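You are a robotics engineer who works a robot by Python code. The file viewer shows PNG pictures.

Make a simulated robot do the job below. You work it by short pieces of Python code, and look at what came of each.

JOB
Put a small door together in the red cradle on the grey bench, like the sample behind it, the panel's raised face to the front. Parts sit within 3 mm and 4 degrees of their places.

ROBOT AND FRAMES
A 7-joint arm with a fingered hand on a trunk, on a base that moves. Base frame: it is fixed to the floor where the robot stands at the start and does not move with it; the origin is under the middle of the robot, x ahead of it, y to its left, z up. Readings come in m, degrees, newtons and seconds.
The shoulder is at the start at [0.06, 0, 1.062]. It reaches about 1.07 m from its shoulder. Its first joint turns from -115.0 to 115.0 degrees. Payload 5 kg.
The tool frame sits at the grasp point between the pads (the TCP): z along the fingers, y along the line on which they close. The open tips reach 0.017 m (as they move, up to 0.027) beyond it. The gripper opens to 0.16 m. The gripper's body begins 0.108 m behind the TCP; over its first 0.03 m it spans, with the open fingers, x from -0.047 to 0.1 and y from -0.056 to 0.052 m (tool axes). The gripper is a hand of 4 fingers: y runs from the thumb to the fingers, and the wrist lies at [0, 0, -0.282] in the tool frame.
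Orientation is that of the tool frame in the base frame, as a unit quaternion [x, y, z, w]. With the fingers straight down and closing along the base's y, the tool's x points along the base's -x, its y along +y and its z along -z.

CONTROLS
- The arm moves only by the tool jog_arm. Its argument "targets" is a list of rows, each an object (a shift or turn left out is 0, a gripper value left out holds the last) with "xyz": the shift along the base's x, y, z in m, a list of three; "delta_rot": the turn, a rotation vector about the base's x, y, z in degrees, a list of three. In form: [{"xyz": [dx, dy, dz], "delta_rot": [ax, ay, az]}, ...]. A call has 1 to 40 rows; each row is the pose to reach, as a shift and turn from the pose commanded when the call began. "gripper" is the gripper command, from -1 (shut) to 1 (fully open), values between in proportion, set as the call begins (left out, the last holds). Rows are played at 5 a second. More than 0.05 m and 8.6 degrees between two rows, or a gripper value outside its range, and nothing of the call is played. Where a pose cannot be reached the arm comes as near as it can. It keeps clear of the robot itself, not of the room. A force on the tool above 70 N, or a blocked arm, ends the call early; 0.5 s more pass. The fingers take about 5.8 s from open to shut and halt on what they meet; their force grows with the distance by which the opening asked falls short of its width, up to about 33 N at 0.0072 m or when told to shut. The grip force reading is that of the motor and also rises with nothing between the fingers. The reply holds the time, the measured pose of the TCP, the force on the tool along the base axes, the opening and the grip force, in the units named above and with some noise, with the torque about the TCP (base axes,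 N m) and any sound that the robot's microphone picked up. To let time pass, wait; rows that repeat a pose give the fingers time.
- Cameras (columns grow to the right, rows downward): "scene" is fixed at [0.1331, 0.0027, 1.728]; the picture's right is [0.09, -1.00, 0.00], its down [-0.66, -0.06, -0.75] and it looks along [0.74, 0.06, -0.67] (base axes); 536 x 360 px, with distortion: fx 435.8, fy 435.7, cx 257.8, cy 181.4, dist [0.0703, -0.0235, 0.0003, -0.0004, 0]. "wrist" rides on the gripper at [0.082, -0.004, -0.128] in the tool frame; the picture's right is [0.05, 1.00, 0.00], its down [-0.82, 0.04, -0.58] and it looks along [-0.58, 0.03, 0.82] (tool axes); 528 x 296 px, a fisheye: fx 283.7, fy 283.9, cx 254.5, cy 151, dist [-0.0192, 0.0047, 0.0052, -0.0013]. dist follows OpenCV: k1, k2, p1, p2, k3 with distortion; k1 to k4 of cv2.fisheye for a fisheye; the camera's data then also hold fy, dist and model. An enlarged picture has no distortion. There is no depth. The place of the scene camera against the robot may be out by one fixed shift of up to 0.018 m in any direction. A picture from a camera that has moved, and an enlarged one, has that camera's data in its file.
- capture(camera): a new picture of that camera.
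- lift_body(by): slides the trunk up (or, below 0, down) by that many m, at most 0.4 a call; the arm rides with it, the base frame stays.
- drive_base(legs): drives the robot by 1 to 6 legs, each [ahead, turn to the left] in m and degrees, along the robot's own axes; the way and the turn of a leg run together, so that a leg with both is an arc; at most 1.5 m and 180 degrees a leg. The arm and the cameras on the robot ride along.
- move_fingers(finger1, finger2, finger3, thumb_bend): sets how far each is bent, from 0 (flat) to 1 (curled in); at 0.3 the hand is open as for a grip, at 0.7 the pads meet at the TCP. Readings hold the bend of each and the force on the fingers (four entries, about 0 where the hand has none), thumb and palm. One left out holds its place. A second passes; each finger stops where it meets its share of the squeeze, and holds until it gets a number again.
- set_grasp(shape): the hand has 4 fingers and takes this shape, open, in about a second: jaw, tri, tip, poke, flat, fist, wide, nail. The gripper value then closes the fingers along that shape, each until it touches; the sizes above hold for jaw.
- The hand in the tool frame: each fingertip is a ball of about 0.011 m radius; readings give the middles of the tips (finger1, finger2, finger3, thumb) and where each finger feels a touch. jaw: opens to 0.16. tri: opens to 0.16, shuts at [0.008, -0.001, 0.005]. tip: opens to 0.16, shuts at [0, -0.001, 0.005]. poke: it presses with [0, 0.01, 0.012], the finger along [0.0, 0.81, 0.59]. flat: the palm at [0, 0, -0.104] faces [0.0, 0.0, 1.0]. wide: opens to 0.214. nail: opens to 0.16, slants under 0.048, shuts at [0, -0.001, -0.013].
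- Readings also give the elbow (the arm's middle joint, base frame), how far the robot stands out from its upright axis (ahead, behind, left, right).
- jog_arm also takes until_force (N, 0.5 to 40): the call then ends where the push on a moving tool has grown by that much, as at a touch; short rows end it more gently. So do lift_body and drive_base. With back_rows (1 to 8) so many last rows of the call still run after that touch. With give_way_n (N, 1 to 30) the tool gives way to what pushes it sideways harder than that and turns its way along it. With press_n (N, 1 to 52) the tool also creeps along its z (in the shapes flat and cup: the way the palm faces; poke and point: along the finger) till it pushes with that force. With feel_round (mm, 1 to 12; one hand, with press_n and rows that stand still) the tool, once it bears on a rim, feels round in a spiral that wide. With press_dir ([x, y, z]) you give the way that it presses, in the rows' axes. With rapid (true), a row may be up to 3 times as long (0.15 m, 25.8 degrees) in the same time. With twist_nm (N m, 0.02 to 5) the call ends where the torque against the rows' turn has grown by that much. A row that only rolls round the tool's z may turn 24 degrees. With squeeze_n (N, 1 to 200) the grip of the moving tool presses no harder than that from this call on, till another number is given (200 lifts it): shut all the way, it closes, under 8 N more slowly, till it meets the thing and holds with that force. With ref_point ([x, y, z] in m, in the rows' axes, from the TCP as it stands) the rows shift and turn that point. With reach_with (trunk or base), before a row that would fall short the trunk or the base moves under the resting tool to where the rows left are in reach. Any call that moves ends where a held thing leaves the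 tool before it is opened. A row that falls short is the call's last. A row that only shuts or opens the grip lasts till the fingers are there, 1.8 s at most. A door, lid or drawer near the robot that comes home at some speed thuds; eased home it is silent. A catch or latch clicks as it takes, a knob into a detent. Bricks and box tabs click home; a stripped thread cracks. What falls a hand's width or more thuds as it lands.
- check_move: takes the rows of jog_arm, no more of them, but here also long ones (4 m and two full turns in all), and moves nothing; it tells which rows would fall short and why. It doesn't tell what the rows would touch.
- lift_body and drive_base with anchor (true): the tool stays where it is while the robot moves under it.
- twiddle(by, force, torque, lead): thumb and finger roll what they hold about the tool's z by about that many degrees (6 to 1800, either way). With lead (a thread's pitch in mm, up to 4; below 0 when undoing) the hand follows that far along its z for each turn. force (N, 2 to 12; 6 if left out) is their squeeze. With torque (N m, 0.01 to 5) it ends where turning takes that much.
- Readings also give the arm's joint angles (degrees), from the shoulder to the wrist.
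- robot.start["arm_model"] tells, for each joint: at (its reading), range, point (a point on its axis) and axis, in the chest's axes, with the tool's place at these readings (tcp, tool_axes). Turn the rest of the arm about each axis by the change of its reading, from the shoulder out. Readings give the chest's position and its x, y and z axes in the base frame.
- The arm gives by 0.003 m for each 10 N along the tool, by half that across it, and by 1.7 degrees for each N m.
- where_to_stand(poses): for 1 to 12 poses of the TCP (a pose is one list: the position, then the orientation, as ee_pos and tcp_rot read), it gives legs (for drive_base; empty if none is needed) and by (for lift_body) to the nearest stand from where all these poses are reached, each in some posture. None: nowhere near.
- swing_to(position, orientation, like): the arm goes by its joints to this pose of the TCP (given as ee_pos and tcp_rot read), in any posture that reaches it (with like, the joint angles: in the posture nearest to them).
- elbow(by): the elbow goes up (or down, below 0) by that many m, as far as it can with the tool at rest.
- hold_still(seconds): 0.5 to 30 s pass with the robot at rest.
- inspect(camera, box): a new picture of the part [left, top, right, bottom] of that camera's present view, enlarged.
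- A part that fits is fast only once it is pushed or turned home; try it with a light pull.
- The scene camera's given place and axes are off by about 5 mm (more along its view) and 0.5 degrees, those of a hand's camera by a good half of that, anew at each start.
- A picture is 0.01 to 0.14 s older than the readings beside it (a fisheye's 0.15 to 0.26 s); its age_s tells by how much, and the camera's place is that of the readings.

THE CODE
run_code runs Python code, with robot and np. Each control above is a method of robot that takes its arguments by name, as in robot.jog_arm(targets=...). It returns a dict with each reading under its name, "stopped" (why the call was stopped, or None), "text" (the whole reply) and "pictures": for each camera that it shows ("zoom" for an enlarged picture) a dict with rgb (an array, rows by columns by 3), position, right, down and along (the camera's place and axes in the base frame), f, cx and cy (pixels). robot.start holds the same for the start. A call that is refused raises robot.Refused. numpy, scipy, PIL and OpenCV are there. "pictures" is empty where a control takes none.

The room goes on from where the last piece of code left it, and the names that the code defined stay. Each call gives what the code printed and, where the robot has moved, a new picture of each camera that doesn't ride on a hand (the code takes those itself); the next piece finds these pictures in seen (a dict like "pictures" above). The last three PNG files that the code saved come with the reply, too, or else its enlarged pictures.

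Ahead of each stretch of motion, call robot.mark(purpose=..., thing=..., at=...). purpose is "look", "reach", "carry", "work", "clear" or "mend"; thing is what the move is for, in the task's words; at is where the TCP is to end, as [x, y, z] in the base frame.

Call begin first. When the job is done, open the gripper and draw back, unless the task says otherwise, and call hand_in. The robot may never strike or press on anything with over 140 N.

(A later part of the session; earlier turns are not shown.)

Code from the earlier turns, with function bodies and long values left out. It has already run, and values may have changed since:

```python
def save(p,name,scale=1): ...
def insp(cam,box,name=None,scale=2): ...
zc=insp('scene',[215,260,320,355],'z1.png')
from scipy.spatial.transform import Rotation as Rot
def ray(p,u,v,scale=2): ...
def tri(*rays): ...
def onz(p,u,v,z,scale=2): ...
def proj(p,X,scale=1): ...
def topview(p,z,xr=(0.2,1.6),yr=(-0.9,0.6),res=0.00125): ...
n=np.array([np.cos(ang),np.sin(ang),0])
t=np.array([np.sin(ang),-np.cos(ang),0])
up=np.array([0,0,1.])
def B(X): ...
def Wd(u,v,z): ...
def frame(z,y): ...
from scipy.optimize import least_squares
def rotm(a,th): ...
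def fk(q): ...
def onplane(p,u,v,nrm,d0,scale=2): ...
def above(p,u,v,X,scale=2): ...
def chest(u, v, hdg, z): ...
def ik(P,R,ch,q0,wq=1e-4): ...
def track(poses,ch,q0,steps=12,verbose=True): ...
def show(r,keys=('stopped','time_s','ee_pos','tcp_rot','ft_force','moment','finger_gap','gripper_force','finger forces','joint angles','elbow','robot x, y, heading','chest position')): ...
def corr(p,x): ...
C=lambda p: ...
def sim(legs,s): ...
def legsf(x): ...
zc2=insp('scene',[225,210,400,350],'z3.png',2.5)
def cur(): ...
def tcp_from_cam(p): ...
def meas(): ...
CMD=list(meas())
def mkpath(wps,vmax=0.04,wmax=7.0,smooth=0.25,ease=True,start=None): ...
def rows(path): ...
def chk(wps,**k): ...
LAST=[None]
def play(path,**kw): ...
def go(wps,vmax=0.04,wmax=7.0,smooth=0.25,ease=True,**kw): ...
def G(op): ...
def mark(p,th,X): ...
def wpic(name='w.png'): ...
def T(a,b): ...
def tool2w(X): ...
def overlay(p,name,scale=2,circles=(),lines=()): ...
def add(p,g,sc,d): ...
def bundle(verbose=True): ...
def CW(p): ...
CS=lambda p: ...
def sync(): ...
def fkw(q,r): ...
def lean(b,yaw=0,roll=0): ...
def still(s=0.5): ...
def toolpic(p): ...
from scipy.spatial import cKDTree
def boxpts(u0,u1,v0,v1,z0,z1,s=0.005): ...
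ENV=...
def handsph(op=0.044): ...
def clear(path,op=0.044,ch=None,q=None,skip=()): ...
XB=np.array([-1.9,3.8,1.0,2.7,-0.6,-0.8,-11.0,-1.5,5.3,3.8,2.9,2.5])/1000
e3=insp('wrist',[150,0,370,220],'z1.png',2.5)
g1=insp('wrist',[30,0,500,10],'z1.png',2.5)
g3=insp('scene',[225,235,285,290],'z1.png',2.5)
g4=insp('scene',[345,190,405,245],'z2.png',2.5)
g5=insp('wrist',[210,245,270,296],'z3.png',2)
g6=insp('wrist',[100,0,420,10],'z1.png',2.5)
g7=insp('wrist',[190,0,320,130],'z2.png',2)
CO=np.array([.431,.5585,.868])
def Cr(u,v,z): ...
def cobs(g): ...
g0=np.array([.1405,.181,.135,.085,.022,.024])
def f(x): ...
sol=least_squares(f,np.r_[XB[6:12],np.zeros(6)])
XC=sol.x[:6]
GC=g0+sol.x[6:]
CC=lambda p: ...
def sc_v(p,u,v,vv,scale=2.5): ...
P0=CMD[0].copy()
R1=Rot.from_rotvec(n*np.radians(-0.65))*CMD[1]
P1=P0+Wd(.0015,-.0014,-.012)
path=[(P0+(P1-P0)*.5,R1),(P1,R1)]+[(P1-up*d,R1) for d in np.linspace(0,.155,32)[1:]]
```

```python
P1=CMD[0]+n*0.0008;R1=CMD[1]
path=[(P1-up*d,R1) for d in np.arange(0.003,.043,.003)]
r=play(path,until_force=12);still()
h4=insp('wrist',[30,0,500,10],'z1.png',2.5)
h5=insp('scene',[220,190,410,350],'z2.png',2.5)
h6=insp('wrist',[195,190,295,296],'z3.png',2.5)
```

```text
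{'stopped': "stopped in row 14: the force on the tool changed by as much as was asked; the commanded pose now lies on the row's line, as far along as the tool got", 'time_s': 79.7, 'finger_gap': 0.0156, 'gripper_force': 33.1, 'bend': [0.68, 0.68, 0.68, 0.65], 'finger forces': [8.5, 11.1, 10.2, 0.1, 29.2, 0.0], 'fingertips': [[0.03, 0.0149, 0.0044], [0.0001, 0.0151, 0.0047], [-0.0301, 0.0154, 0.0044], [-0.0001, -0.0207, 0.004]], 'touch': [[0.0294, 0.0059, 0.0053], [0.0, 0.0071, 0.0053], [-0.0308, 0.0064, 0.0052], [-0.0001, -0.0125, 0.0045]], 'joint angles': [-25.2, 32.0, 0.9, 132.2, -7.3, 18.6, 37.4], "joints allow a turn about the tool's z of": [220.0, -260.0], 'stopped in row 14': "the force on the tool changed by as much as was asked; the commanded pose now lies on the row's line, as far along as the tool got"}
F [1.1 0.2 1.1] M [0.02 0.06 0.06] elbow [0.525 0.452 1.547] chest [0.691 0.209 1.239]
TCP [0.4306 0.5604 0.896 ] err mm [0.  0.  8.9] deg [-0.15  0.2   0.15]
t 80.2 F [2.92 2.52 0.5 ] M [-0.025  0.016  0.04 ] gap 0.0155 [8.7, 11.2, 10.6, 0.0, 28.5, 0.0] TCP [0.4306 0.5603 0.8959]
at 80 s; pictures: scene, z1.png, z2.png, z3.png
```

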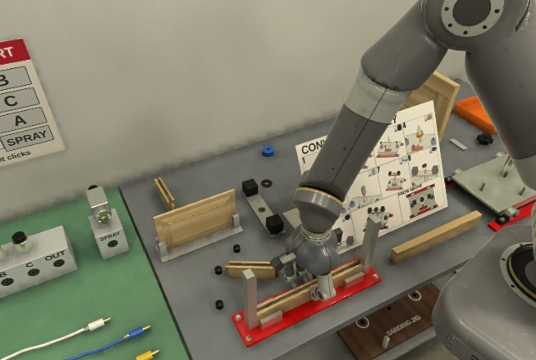

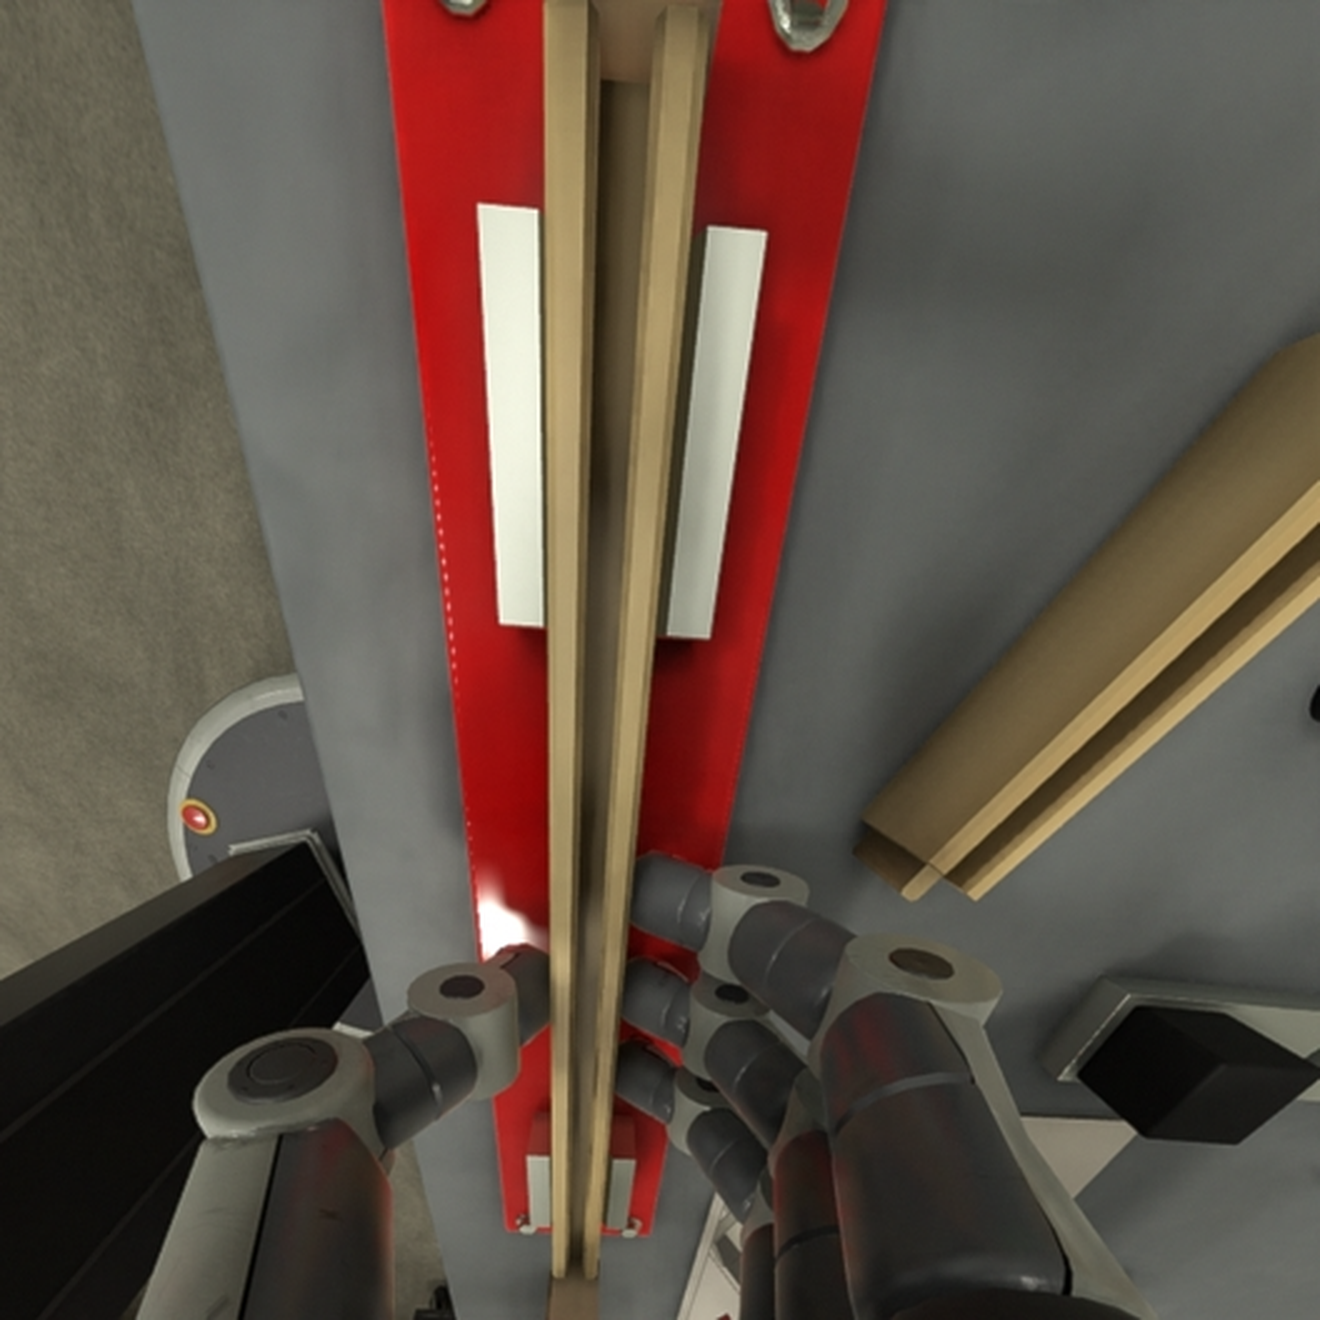

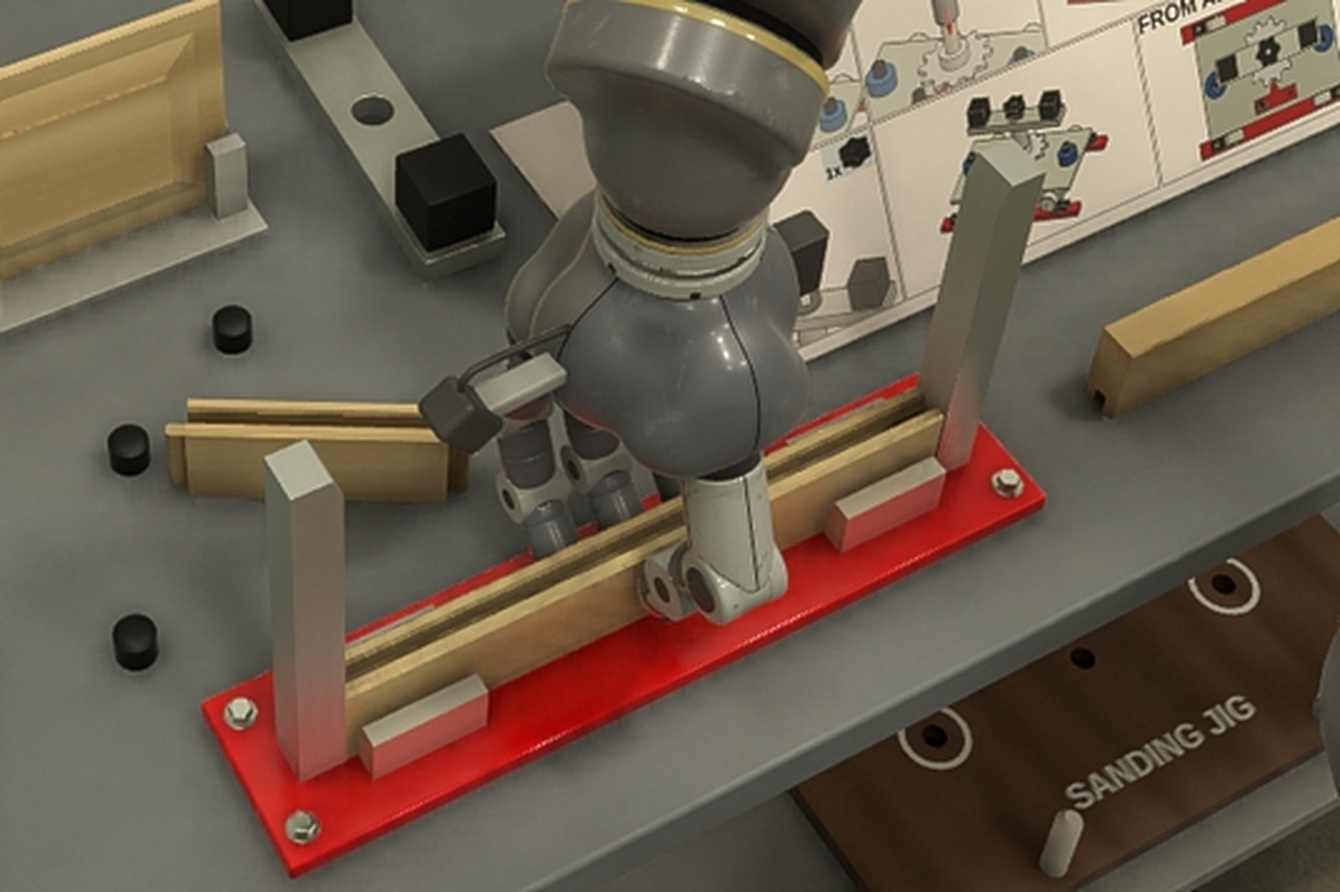

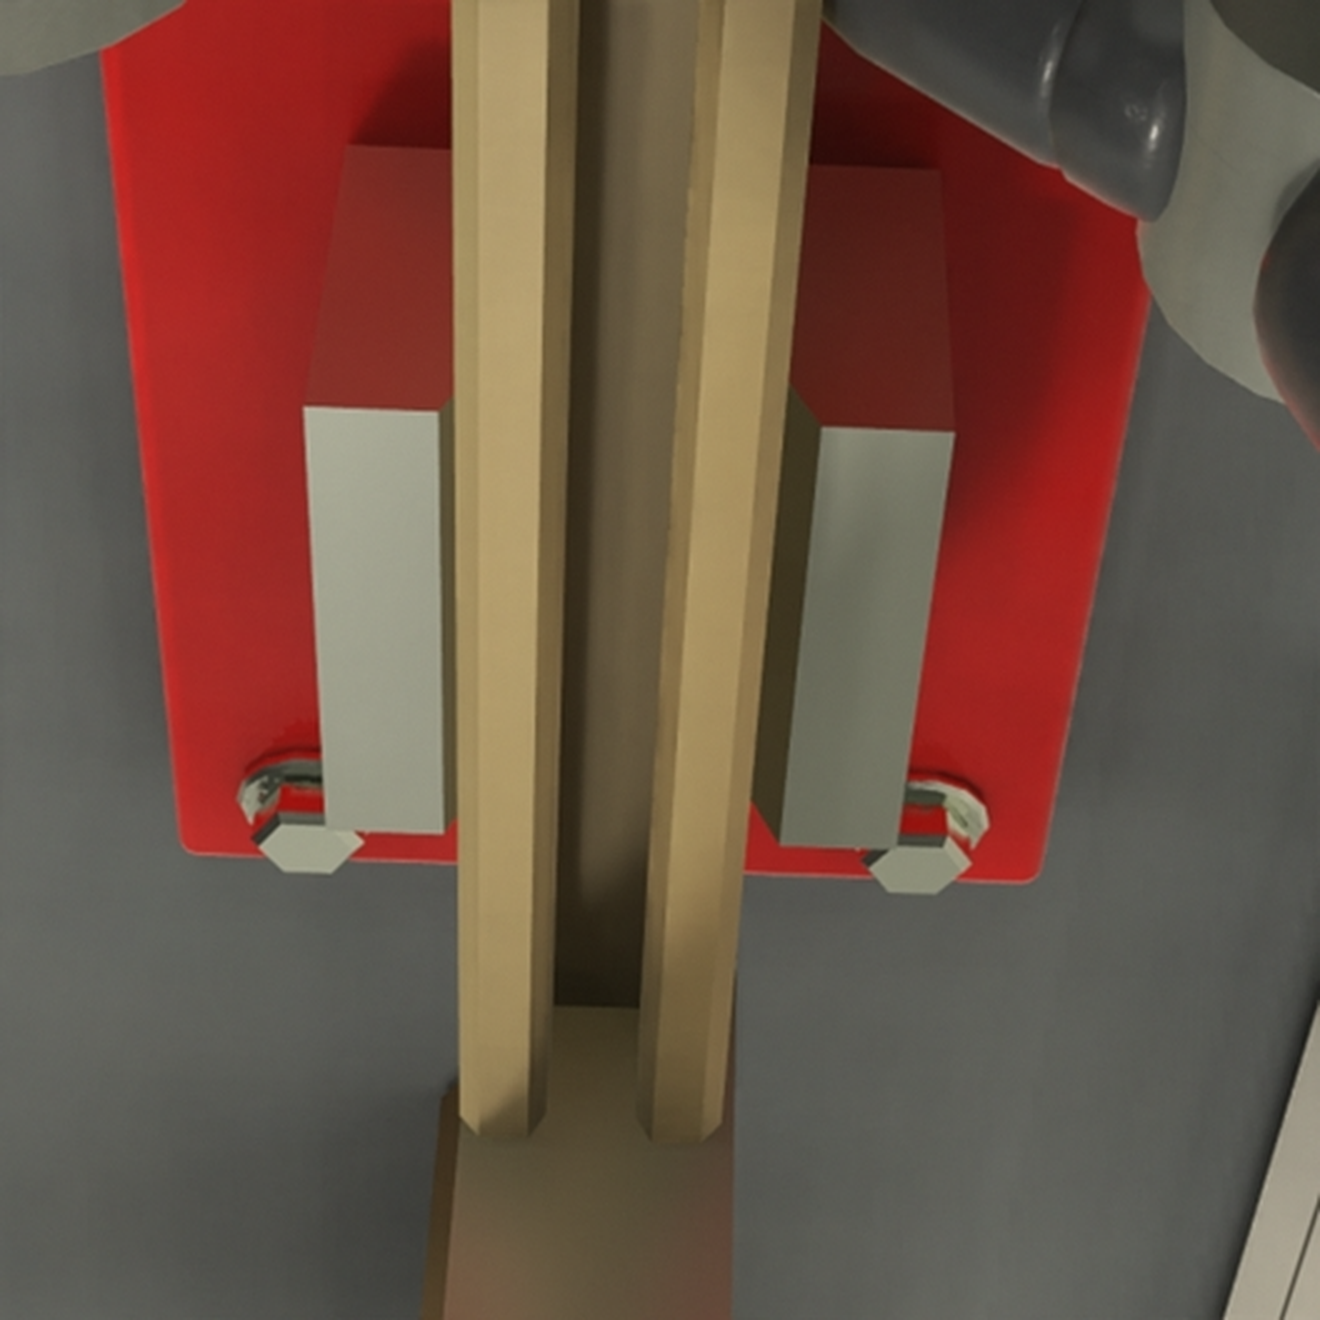

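```python
def still(s=0.5):
    r=robot.hold_still(seconds=s);LAST[0]=r
    print('t',r['time_s'],'Fmean',B(r.get('mean force',r['ft_force'])).round(2),'M',B(r['moment']).round(3),'gap',r['finger_gap'],r['finger forces'],'TCP',B(meas()[0]));return r
print('rail top',sc_v(h5,944,417,-.0095),'bottom',sc_v(h5,560,656,-.0095))
X=B(np.array([onz(CW(e3),*q,0.8988,2.5) for q in((480,35),(717,46),(469,1213),(646,1217))]));c2_=X.mean(0);dL=X[2:].mean(0)-X[:2].mean(0);print(c2_,np.linalg.norm(dL));dL/=np.linalg.norm(dL);yaw2=np.degrees(np.arctan2(dL[1],dL[0]));print(yaw2)
RG2=lean(29,yaw2);PG2=Wd(*(c2_+dL*0.026))+RG2.apply([0,.0012,0]);PG2[2]=0.888
sync()
mark('clear','bottom rail of the door',CMD[0]+up*.06)
r=play([tuple(CMD)],gripper=G(0.042));sync()
wps=[(CMD[0]+up*.055,CMD[1]),(Wd(.39,.63,.965),lean(20,-20)),(PG2+up*.045,RG2)]
p=chk(wps);clear(p)
mark('reach','right stile of the door',PG2)
r=play(p);still();sync()
i1=insp('wrist',[150,0,370,220],'z1.png',2.5)
i2=insp('scene',[220,190,410,350],'z2.png',2.5)
```

```text
rail top [ 0.1391 -0.0095  0.0435] bottom [-0.044  -0.0095  0.001 ]
[0.3448 0.6758 0.8988] 0.11006910745704555
-29.24202725457347
{'stopped': None, 'time_s': 81.4, 'mean force': [1.37, -0.2, 0.52], 'finger_gap': 0.0427, 'gripper_force': 0.1, 'bend': [0.6, 0.6, 0.6, 0.6], 'finger forces': [0.0, 0.1, 0.0, 0.0, 0.0, 0.0], 'fingertips': [[0.031, 0.0313, 0.006], [0.0001, 0.0321, 0.0061], [-0.0296, 0.0324, 0.0056], [-0.0003, -0.034, 0.0039]], 'joint angles': [-25.4, 32.1, 0.8, 132.2, -7.2, 18.6, 37.6], "joints allow a turn about the tool's z of": [220.0, -260.0]}
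F [ 0.7 -0.2  0.2] M [-0.01  0.02 -0.01] elbow [0.526 0.451 1.546] chest [0.691 0.209 1.239]
TCP [0.4307 0.5602 0.8965] err mm [ 0.1 -0.2  0.6] deg [-0.06 -0.12  0.06]
10 rows every row is in reach
fingertips at the last pose, as now bent (base frame): [[0.788, 0.079, 0.943], [0.79, 0.053, 0.928], [0.792, 0.027, 0.914], [0.725, 0.048, 0.93]]
ikerr 0.000 [ 16.  38.  35. 133.  20. -10.  37.] {'sign': (0.046, 7, 3), 'postL': (0.026, 0, 30), 'bench': (0.028, 0, 12)}
{'stopped': None, 'time_s': 83.9, 'finger_gap': 0.0425, 'gripper_force': 0.0, 'bend': [0.59, 0.59, 0.59, 0.6], 'finger forces': [0.0, 0.0, 0.1, 0.0, 0.1, 0.1], 'fingertips': [[0.03, 0.0314, 0.0071], [0.0001, 0.0321, 0.0061], [-0.0296, 0.0324, 0.0056], [-0.0003, -0.034, 0.0039]], 'joint angles': [16.9, 37.5, 35.5, 132.8, 24.9, -10.6, 31.6], "joints allow a turn about the tool's z of": [200.0, -360.0]}
F [-0.4 -0.1 -0.6] M [0.01 0.03 0.01] elbow [0.664 0.532 1.525] chest [0.692 0.209 1.239]
TCP [0.3687 0.6643 0.9345] err mm [0.7 0.1 1.5] deg [ 0.04 -0.26 -0.18]
t 84.4 Fmean [-0.13 -0.08 -0.08] M [ 0.006 -0.028 -0.02 ] gap 0.0425 [0.1, 0.0, 0.0, 0.1, 0.0, 0.1] TCP [0.3685 0.664  0.9343]
at 84 s; pictures: scene, z1.png, z2.png
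```

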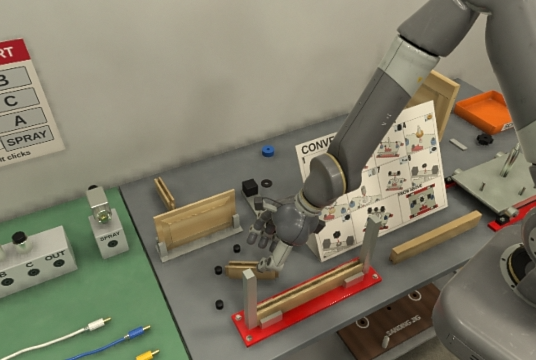

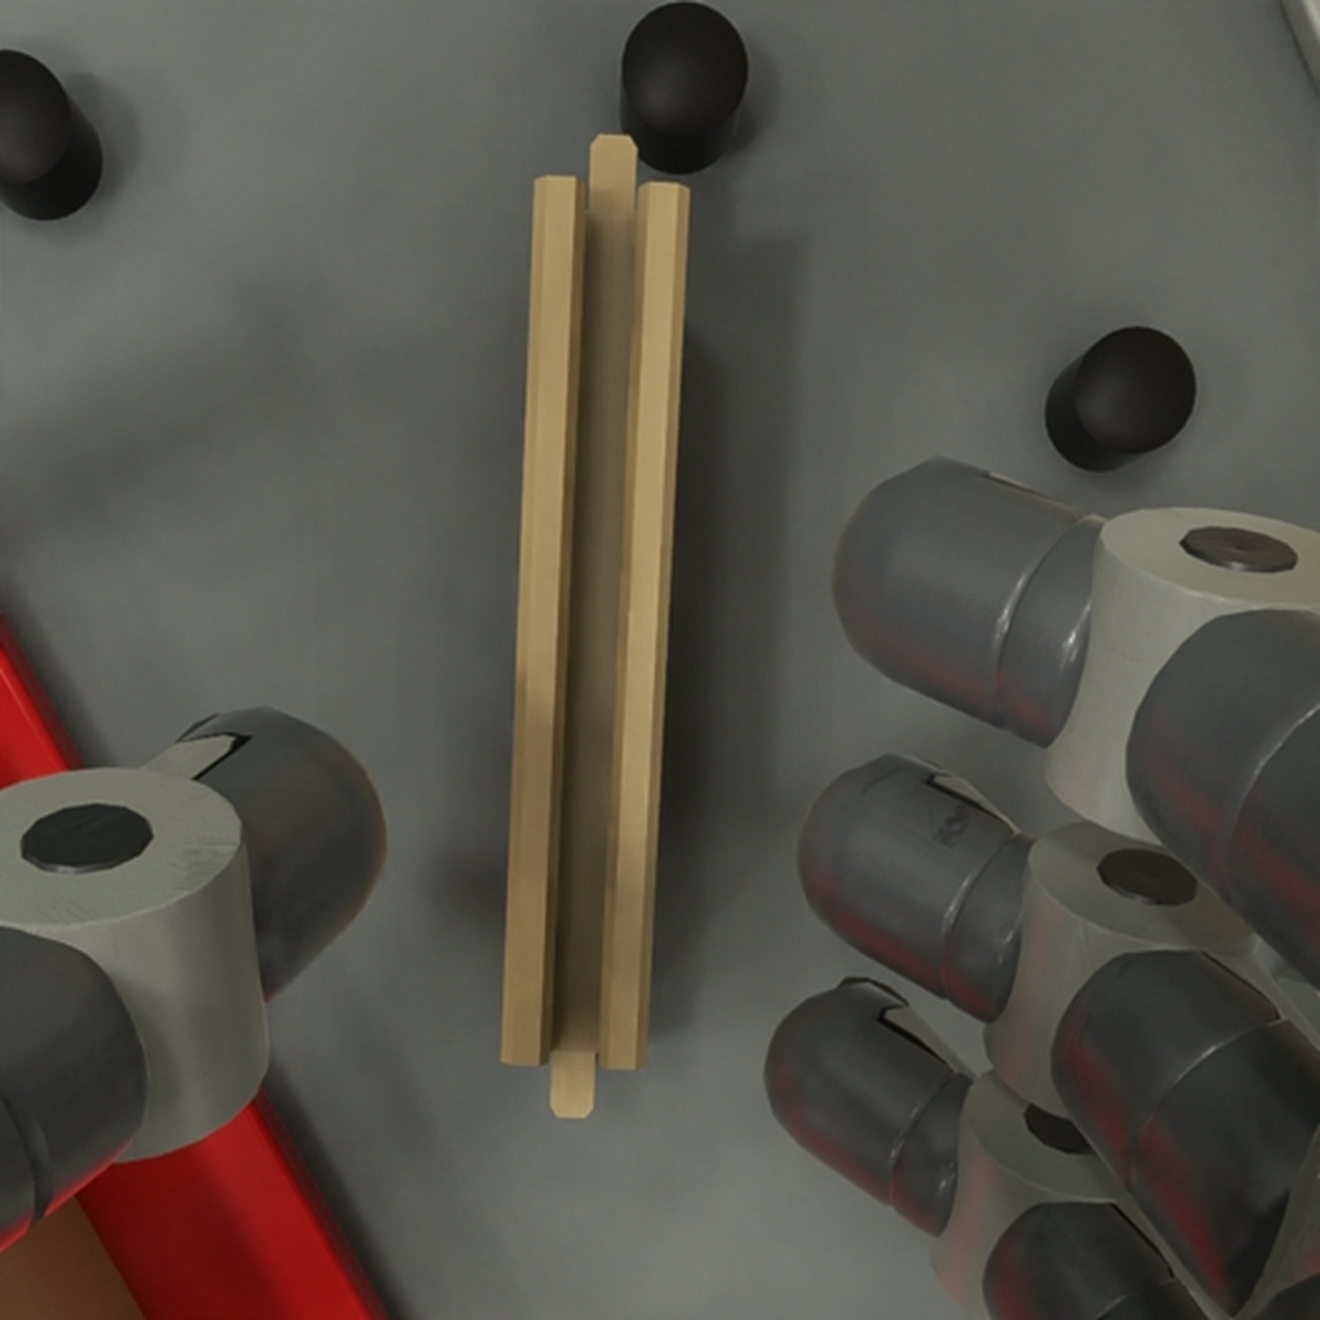

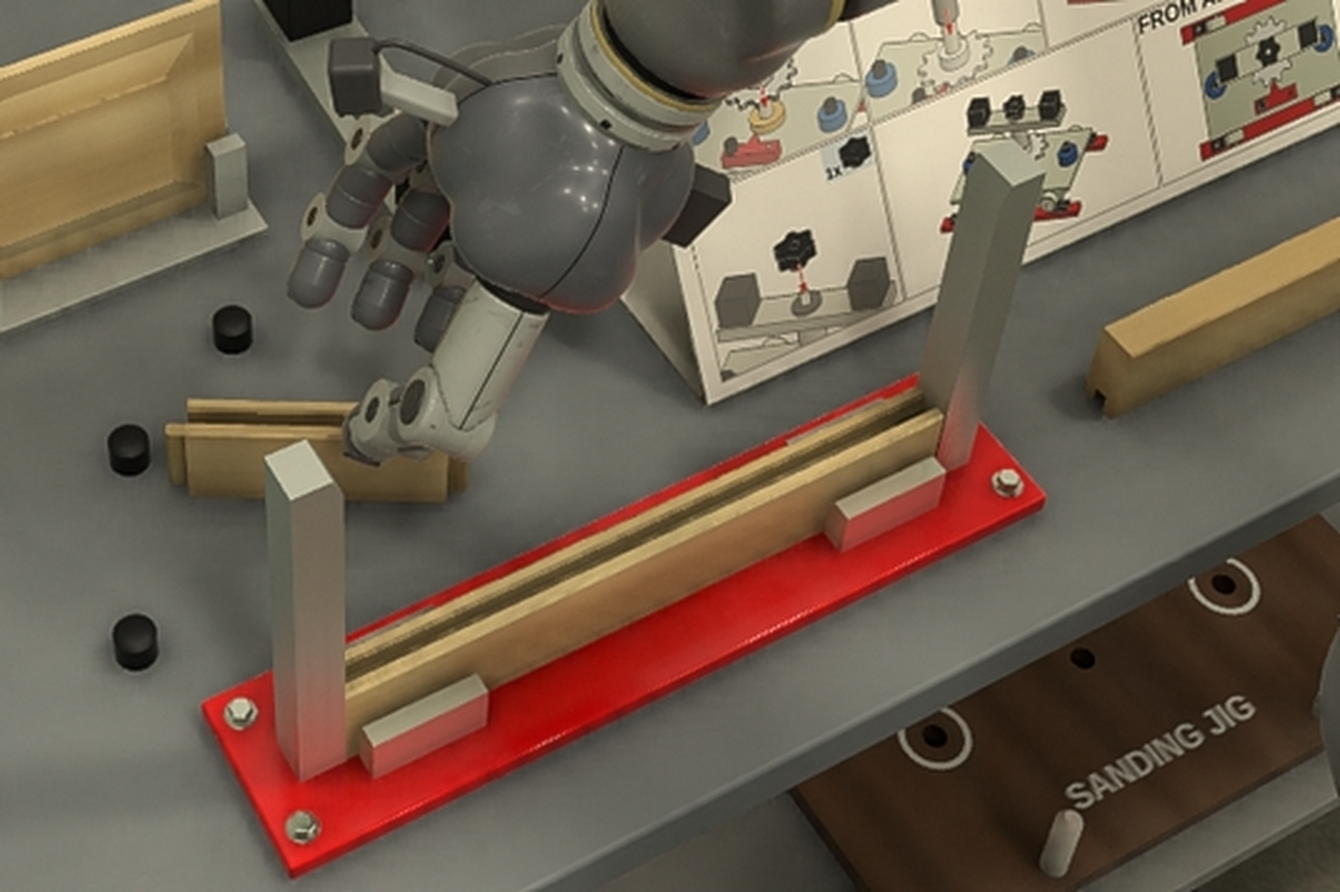

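```python
def stile_from(p,q4,z=0.8988,sc=2.5):
    for it in range(3):
        X=np.array([onz(CW(p),*q,z,sc) for q in q4]);d=X[2:].mean(0)-X[:2].mean(0);Ln=np.linalg.norm(d);zc_=CW(p)['position'][2];z=zc_-(zc_-z)*0.110/Ln
    db=B(d);print('centre',B(X.mean(0)),'yaw',np.degrees(np.arctan2(db[1],db[0])),'th',np.linalg.norm(X[0]-X[1]));return X.mean(0),d/Ln,np.degrees(np.arctan2(db[1],db[0]))
c_,d_,yaw2=stile_from(i1,((535,180),(690,189),(500,1061),(645,1067)))
RG2=lean(29,yaw2);PG2=c_+d_*0.026+RG2.apply([0,.0012,0]);PG2[2]=0.882
zs_=np.r_[np.linspace(CMD[0][2],.897,8)[1:],np.arange(.895,.8815,-.002)]
r=play([(np.r_[PG2[:2],z],RG2) for z in zs_],until_force=2.5);still()
i3=insp('wrist',[150,0,370,220],'z1.png',2.5)
i4=insp('scene',[220,225,320,295],'z2.png',2.5)
```

```text
centre [0.3469 0.6757 0.899 ] yaw -29.437664708678206 th 0.01905609476869103
{'stopped': "stopped in row 14: the force on the tool changed by as much as was asked; the commanded pose now lies on the row's line, as far along as the tool got", 'time_s': 88.0, 'finger_gap': 0.042, 'gripper_force': 0.2, 'bend': [0.59, 0.59, 0.6, 0.6], 'finger forces': [0.0, 0.0, 2.1, 0.0, 0.0, 0.0], 'fingertips': [[0.03, 0.0314, 0.0071], [0.0001, 0.0321, 0.0061], [-0.03, 0.0308, 0.0057], [-0.0003, -0.034, 0.0039]], 'touch': [None, None, [-0.0369, 0.0295, 0.0187], None], 'joint angles': [16.5, 46.5, 34.1, 131.2, 23.7, -18.1, 32.1], "joints allow a turn about the tool's z of": [200.0, -360.0], 'stopped in row 14': "the force on the tool changed by as much as was asked; the commanded pose now lies on the row's line, as far along as the tool got"}
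F [0.9 0.5 2.1] M [ 0.01 -0.1   0.01] elbow [0.666 0.574 1.48 ] chest [0.692 0.209 1.239]
TCP [0.3712 0.6629 0.8839] err mm [ 1.  -1.1  0.9] deg [ 0.08 -0.3  -0.  ]
t 88.5 Fmean [0.08 0.23 2.32] M [ 0.071 -0.093  0.02 ] gap 0.042 [0.1, 0.0, 2.2, 0.0, 0.0, 0.1] TCP [0.3712 0.6628 0.884 ]
at 89 s; pictures: scene, z1.png, z2.png
```

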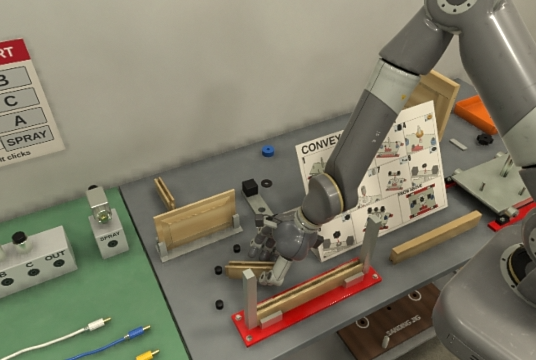

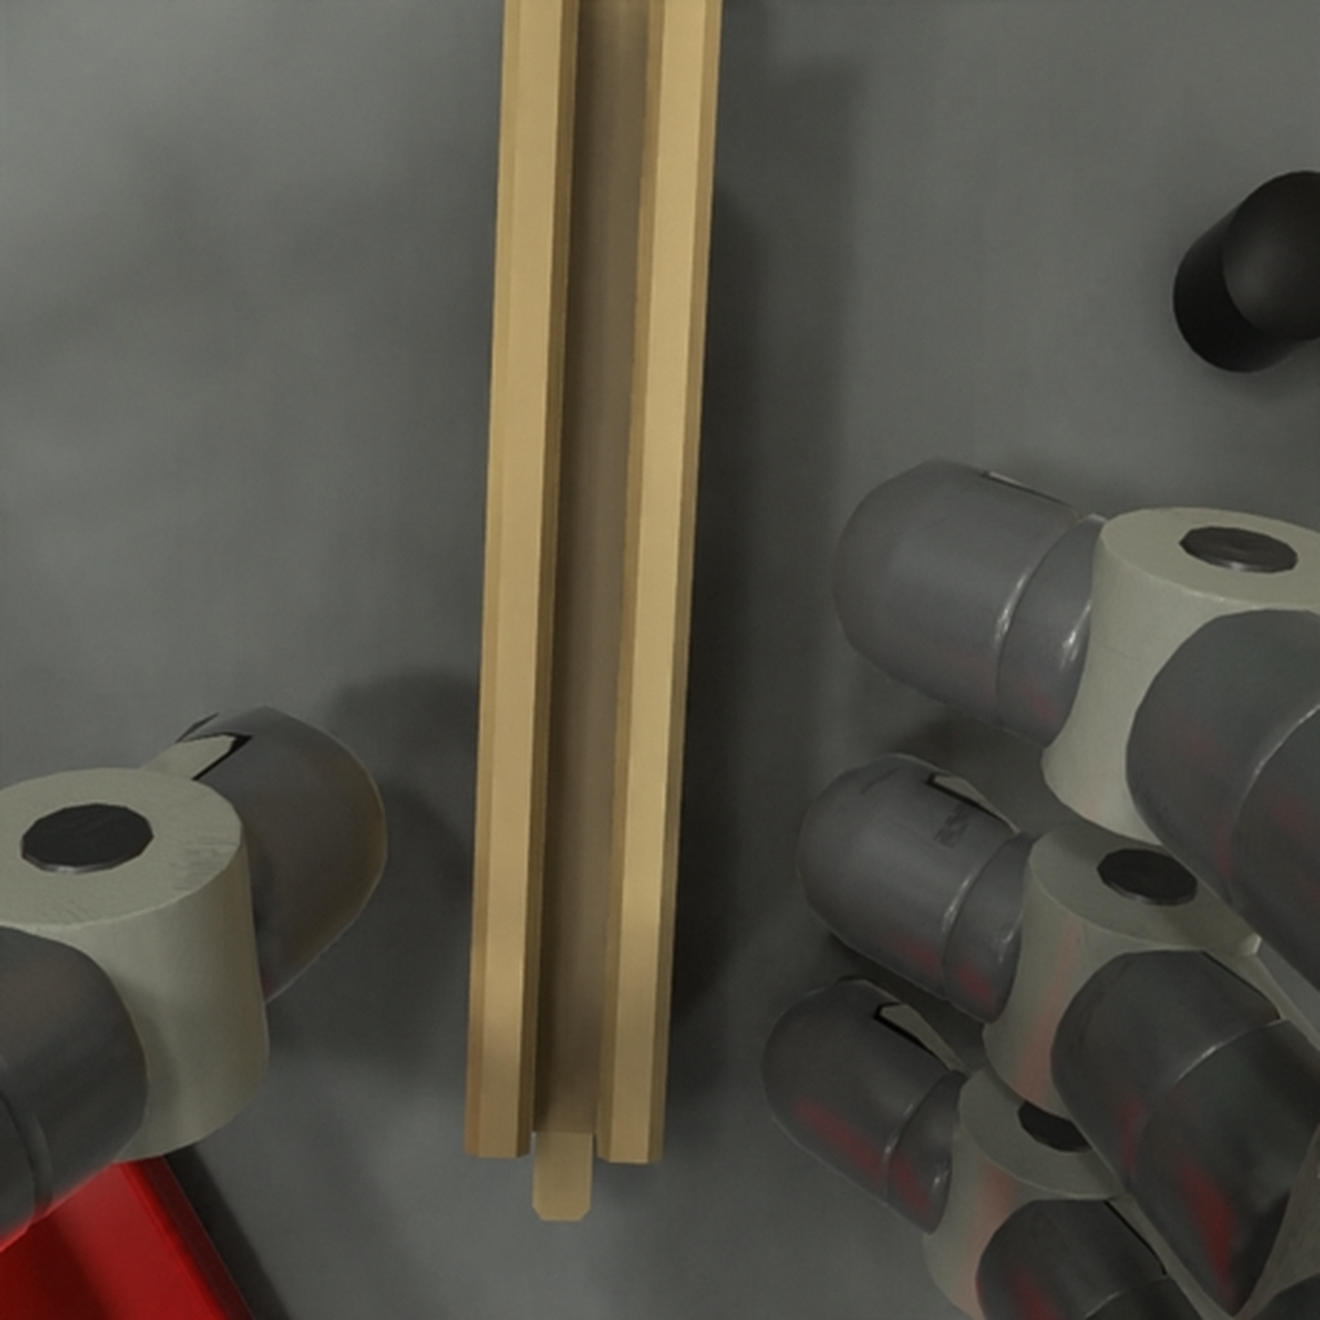

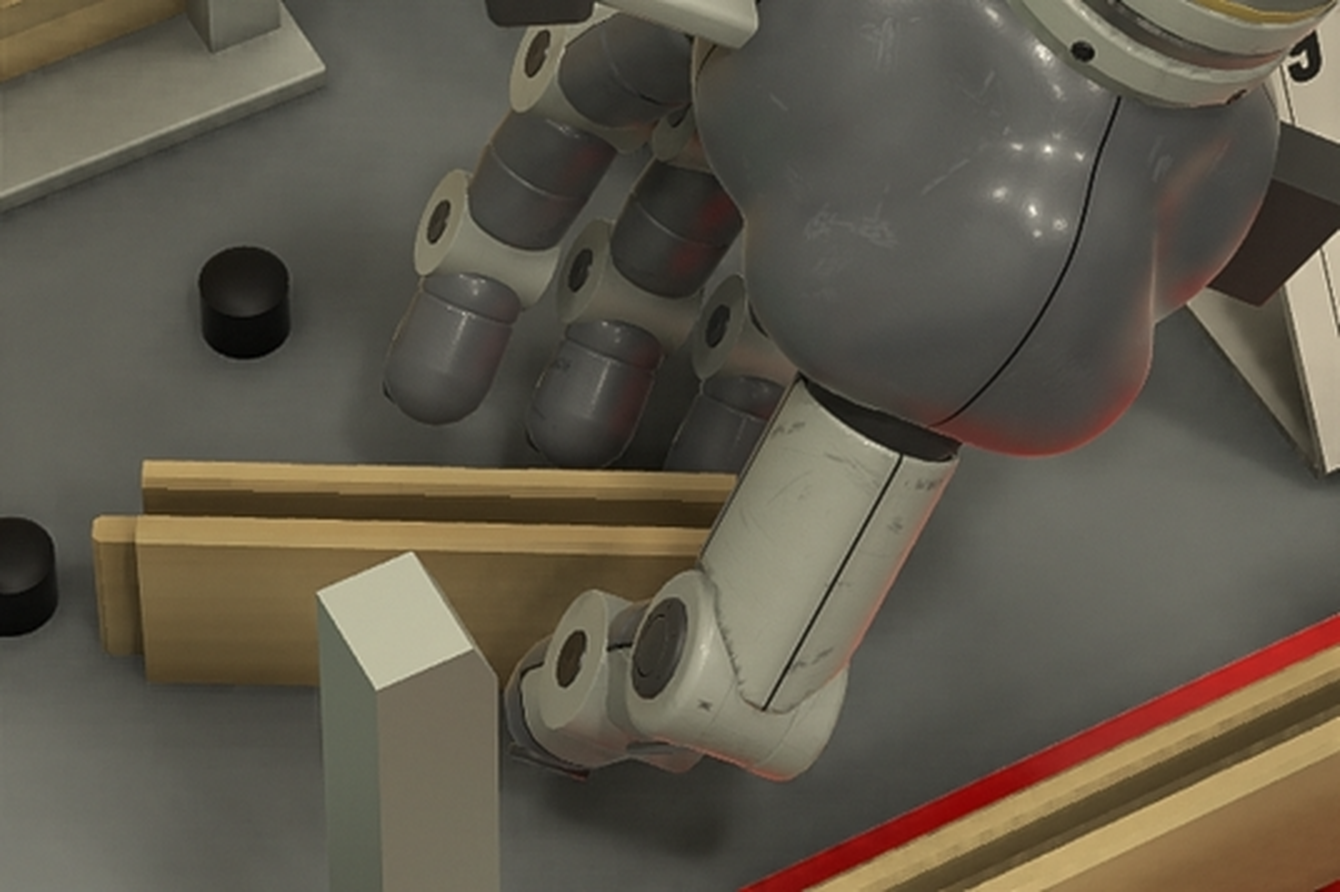

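```python
XB[0]=-0.0035;XB[2]=0.0058;ZB=0.85
sync()
r=play([(CMD[0]+up*.0008,CMD[1])]*6,gripper=-1);still()
GS2=meas()
i5=insp('wrist',[110,0,400,170],'z1.png',2.5)
i6=insp('scene',[220,225,320,295],'z2.png',2.5)
```

```text
{'stopped': None, 'time_s': 91.1, 'mean force': [-0.13, -0.02, 0.2], 'finger_gap': 0.014, 'gripper_force': 33.3, 'bend': [0.68, 0.67, 0.67, 0.66], 'finger forces': [11.3, 9.7, 10.7, 0.0, 31.9, 0.0], 'fingertips': [[0.0305, 0.0153, 0.0059], [0.0001, 0.0156, 0.0078], [-0.0308, 0.0179, 0.0062], [0.0003, -0.0204, 0.0037]], 'touch': [[0.0299, 0.0063, 0.0057], [0.0004, 0.0085, 0.0059], [-0.0305, 0.0094, 0.0052], [0.0002, -0.0106, 0.0035]], 'joint angles': [16.8, 46.6, 34.3, 131.2, 23.5, -18.0, 32.1], "joints allow a turn about the tool's z of": [200.0, -360.0]}
F [-0.2 -0.9  0.3] M [0.   0.02 0.03] elbow [0.668 0.572 1.483] chest [0.691 0.209 1.239]
TCP [0.3708 0.6636 0.8824] err mm [-0.4  0.8 -2.3] deg [-0.06  0.16 -0.03]
t 91.6 Fmean [0.27 0.28 0.18] M [-0.011  0.019  0.   ] gap 0.014 [11.4, 9.9, 10.7, 0.0, 31.8, 0.0] TCP [0.3708 0.6636 0.8824]
at 92 s; pictures: scene, z1.png, z2.png
```

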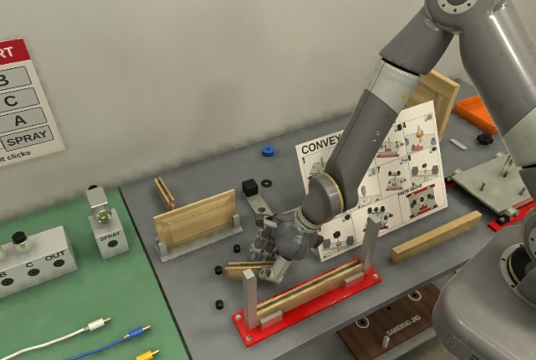

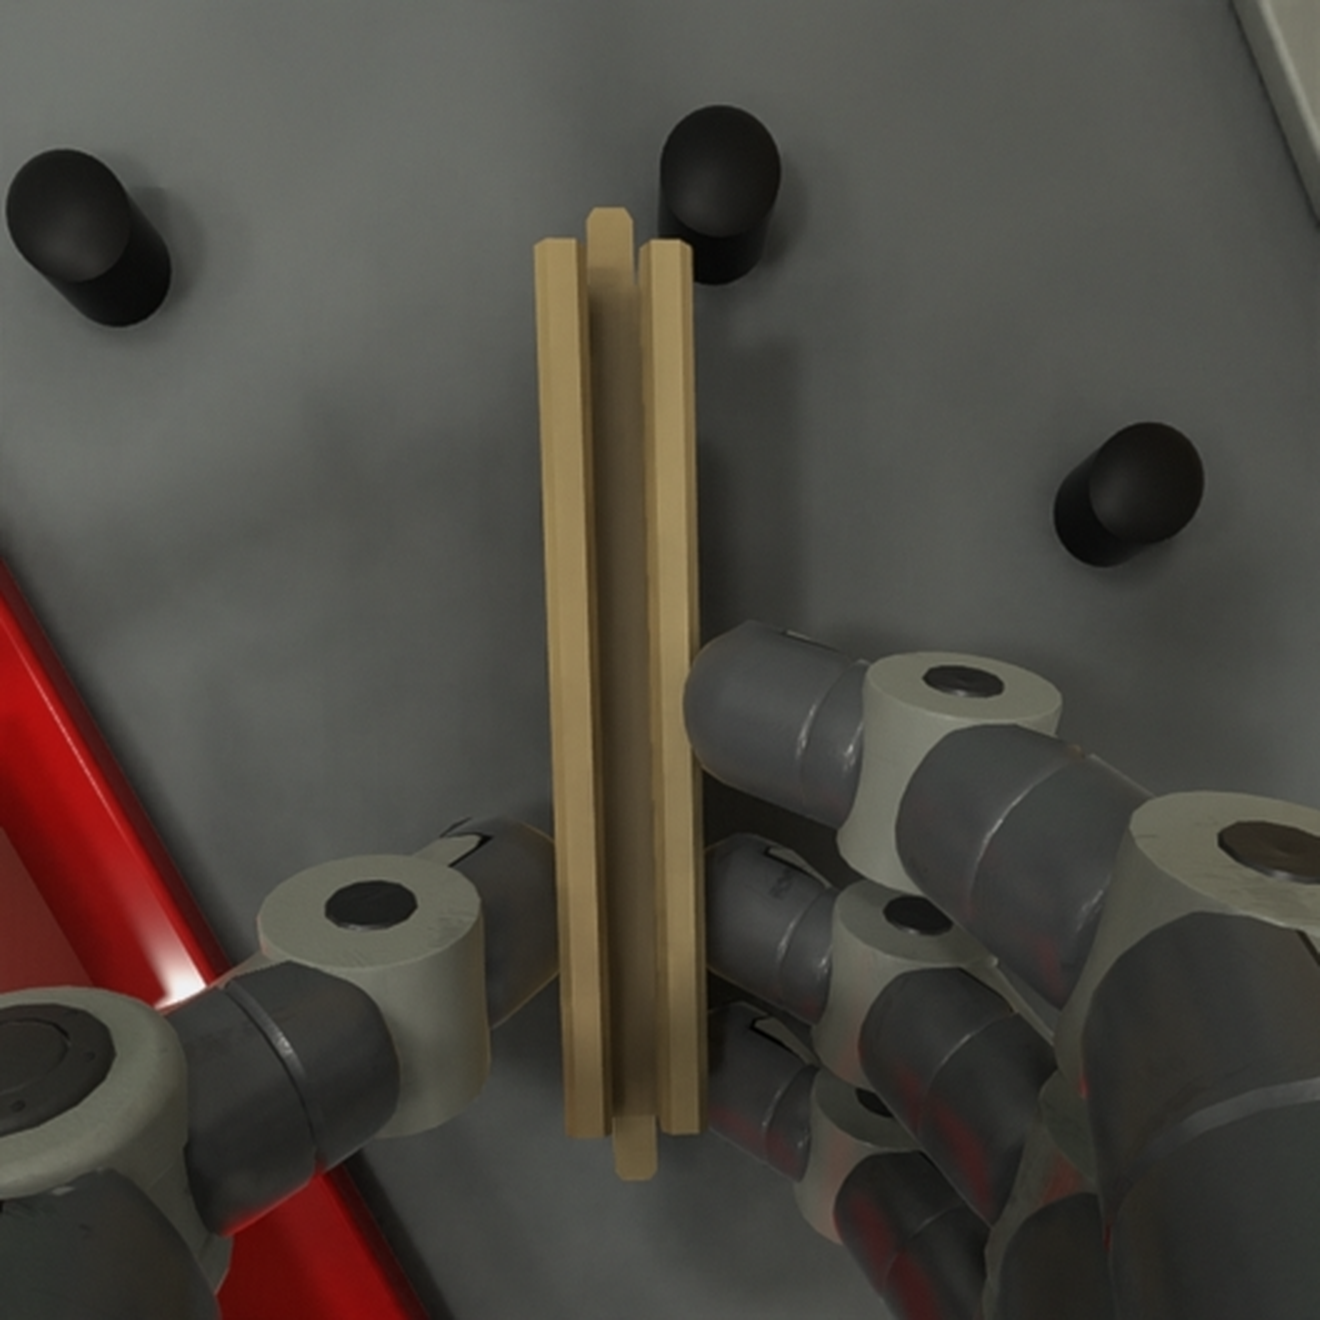

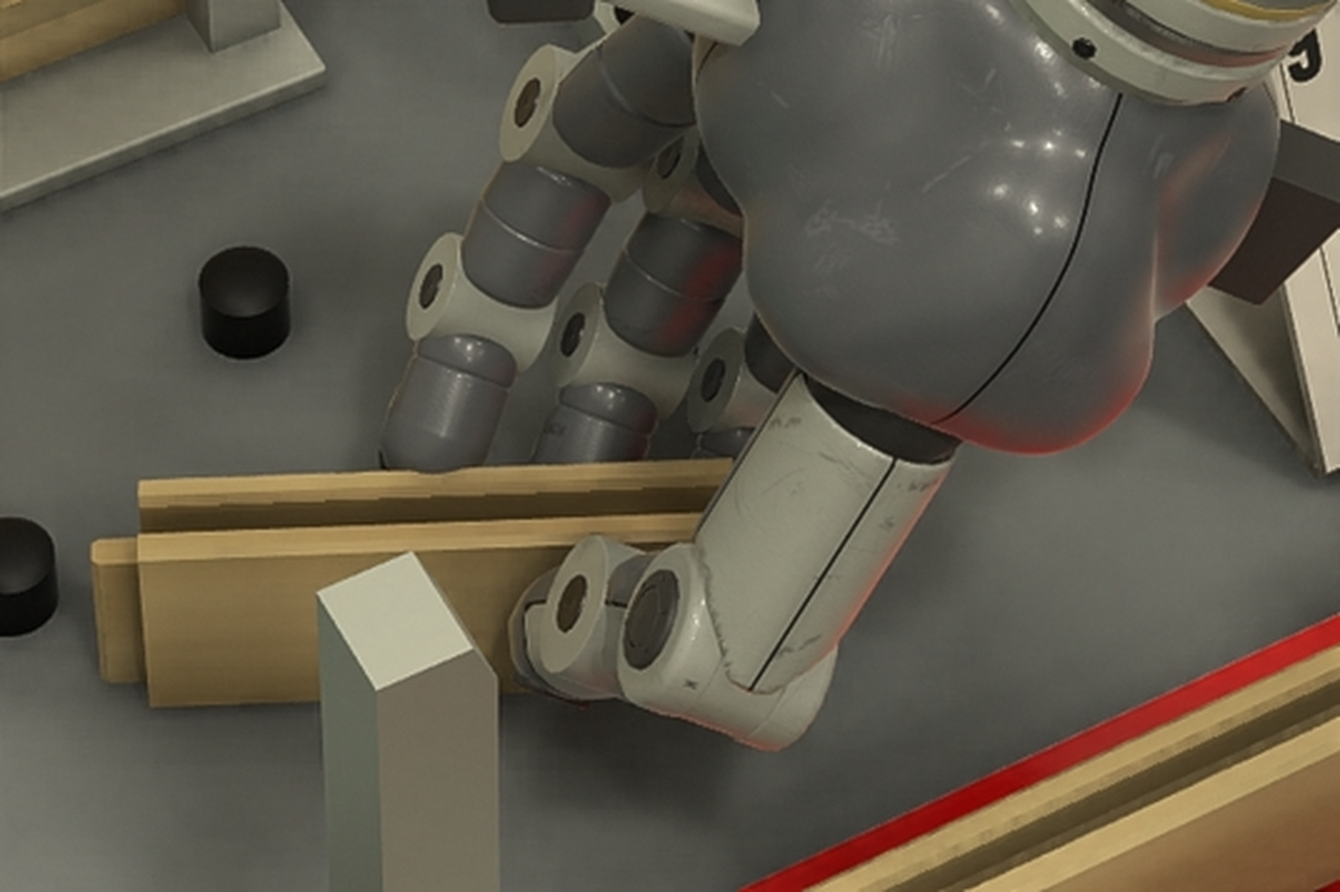

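```python
c_,d_,yw=stile_from(i5,((535,246),(692,250),(566,1135),(708,1131)),z=0.893)
Pt,Rt=tcp_from_cam(i5)
Rp=Rot.from_matrix(np.stack([d_/np.linalg.norm(d_),np.cross(up,d_/np.linalg.norm(d_)),up],1));Op=c_-up*0.0438
INH=(Rt.inv().apply(Op-Pt),Rt.inv()*Rp);print(INH[0],INH[1].as_matrix())
CW0=np.array([.431,.5592,.858])  # cradle origin in the arm's coordinates
def tool_for(Op,Rp): Rt=Rp*INH[1].inv();return Op-Rt.apply(INH[0]),Rt
RR_=Rot.from_matrix(np.stack([up,n,-t],1))
PRE=tool_for(Wd(*(CW0+[.1407-.005,0,.045+.055+.02])),RR_);print(B(PRE[0]))
for k in ENV: ENV[k][:,2]-=0.007
TREE={k:cKDTree(v) for k,v in ENV.items()}
wps=[(CMD[0]+up*.05,CMD[1]),(Wd(.40,.62,1.01),lean(0,-15)),(Wd(.47,.565,1.03),lean(-50,0)),PRE]
p=chk(wps);clear(p,.016)
print(np.array([B(P) for P,R in p]).round(3).T)
cor=np.array([[l,y,g] for l in(-.065,.065) for y in(-.01,.01) for g in(0,.045)])
print(np.array([[B(P+R.apply(INH[0]+INH[1].apply(cor)))[:,2].min(),B(P+R.apply(INH[0]+INH[1].apply(cor)))[:,0].max()] for P,R in p]).T)
```

```text
centre [0.3464 0.6753 0.8928] yaw -25.349532312410528 th 0.019010688641764847
[ 0.0075 -0.0019  0.0422] [[-0.8734  0.0619  0.483 ]
 [ 0.0717  0.9974  0.0019]
 [-0.4816  0.0363 -0.8756]]
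[0.5333 0.5591 1.005 ]
19 rows every row is in reach
fingertips at the last pose, as now bent (base frame): [[0.769, -0.128, 0.976], [0.777, -0.142, 1.002], [0.783, -0.154, 1.029], [0.744, -0.158, 1.002]]
ikerr 0.000 [-51.  45. -12. 114. -54.  90.  48.] {'sign': (0.043, 0, 4), 'postL': (-0.0, 14, 30), 'postR': (0.008, 18, 0), 'cubes': (0.058, 0, 9), 'plugs': (0.054, 0, 12), 'bench': (-0.0, 0, 0)}
[[0.371 0.372 0.374 0.377 0.382 0.389 0.395 0.403 0.411 0.42  0.43  0.439 0.448 0.458 0.475 0.496 0.514 0.528 0.533]
 [0.663 0.662 0.659 0.654 0.646 0.637 0.628 0.62  0.612 0.604 0.597 0.59  0.582 0.575 0.569 0.564 0.561 0.56  0.559]
 [0.89  0.904 0.922 0.944 0.964 0.981 0.995 1.005 1.012 1.016 1.018 1.021 1.024 1.026 1.024 1.018 1.013 1.007 1.005]]
[[0.8565 0.8699 0.8845 0.9014 0.9132 0.9208 0.9268 0.9298 0.9302 0.9282 0.9263 0.9256 0.9262 0.9275 0.9262 0.9226 0.9186 0.9144 0.913 ]
 [0.41   0.4107 0.4137 0.4193 0.4272 0.436  0.4447 0.4532 0.4624 0.4717 0.4804 0.488  0.4954 0.503  0.5165 0.5341 0.5495 0.5622 0.5667]]
at 92 s; pictures: scene
```

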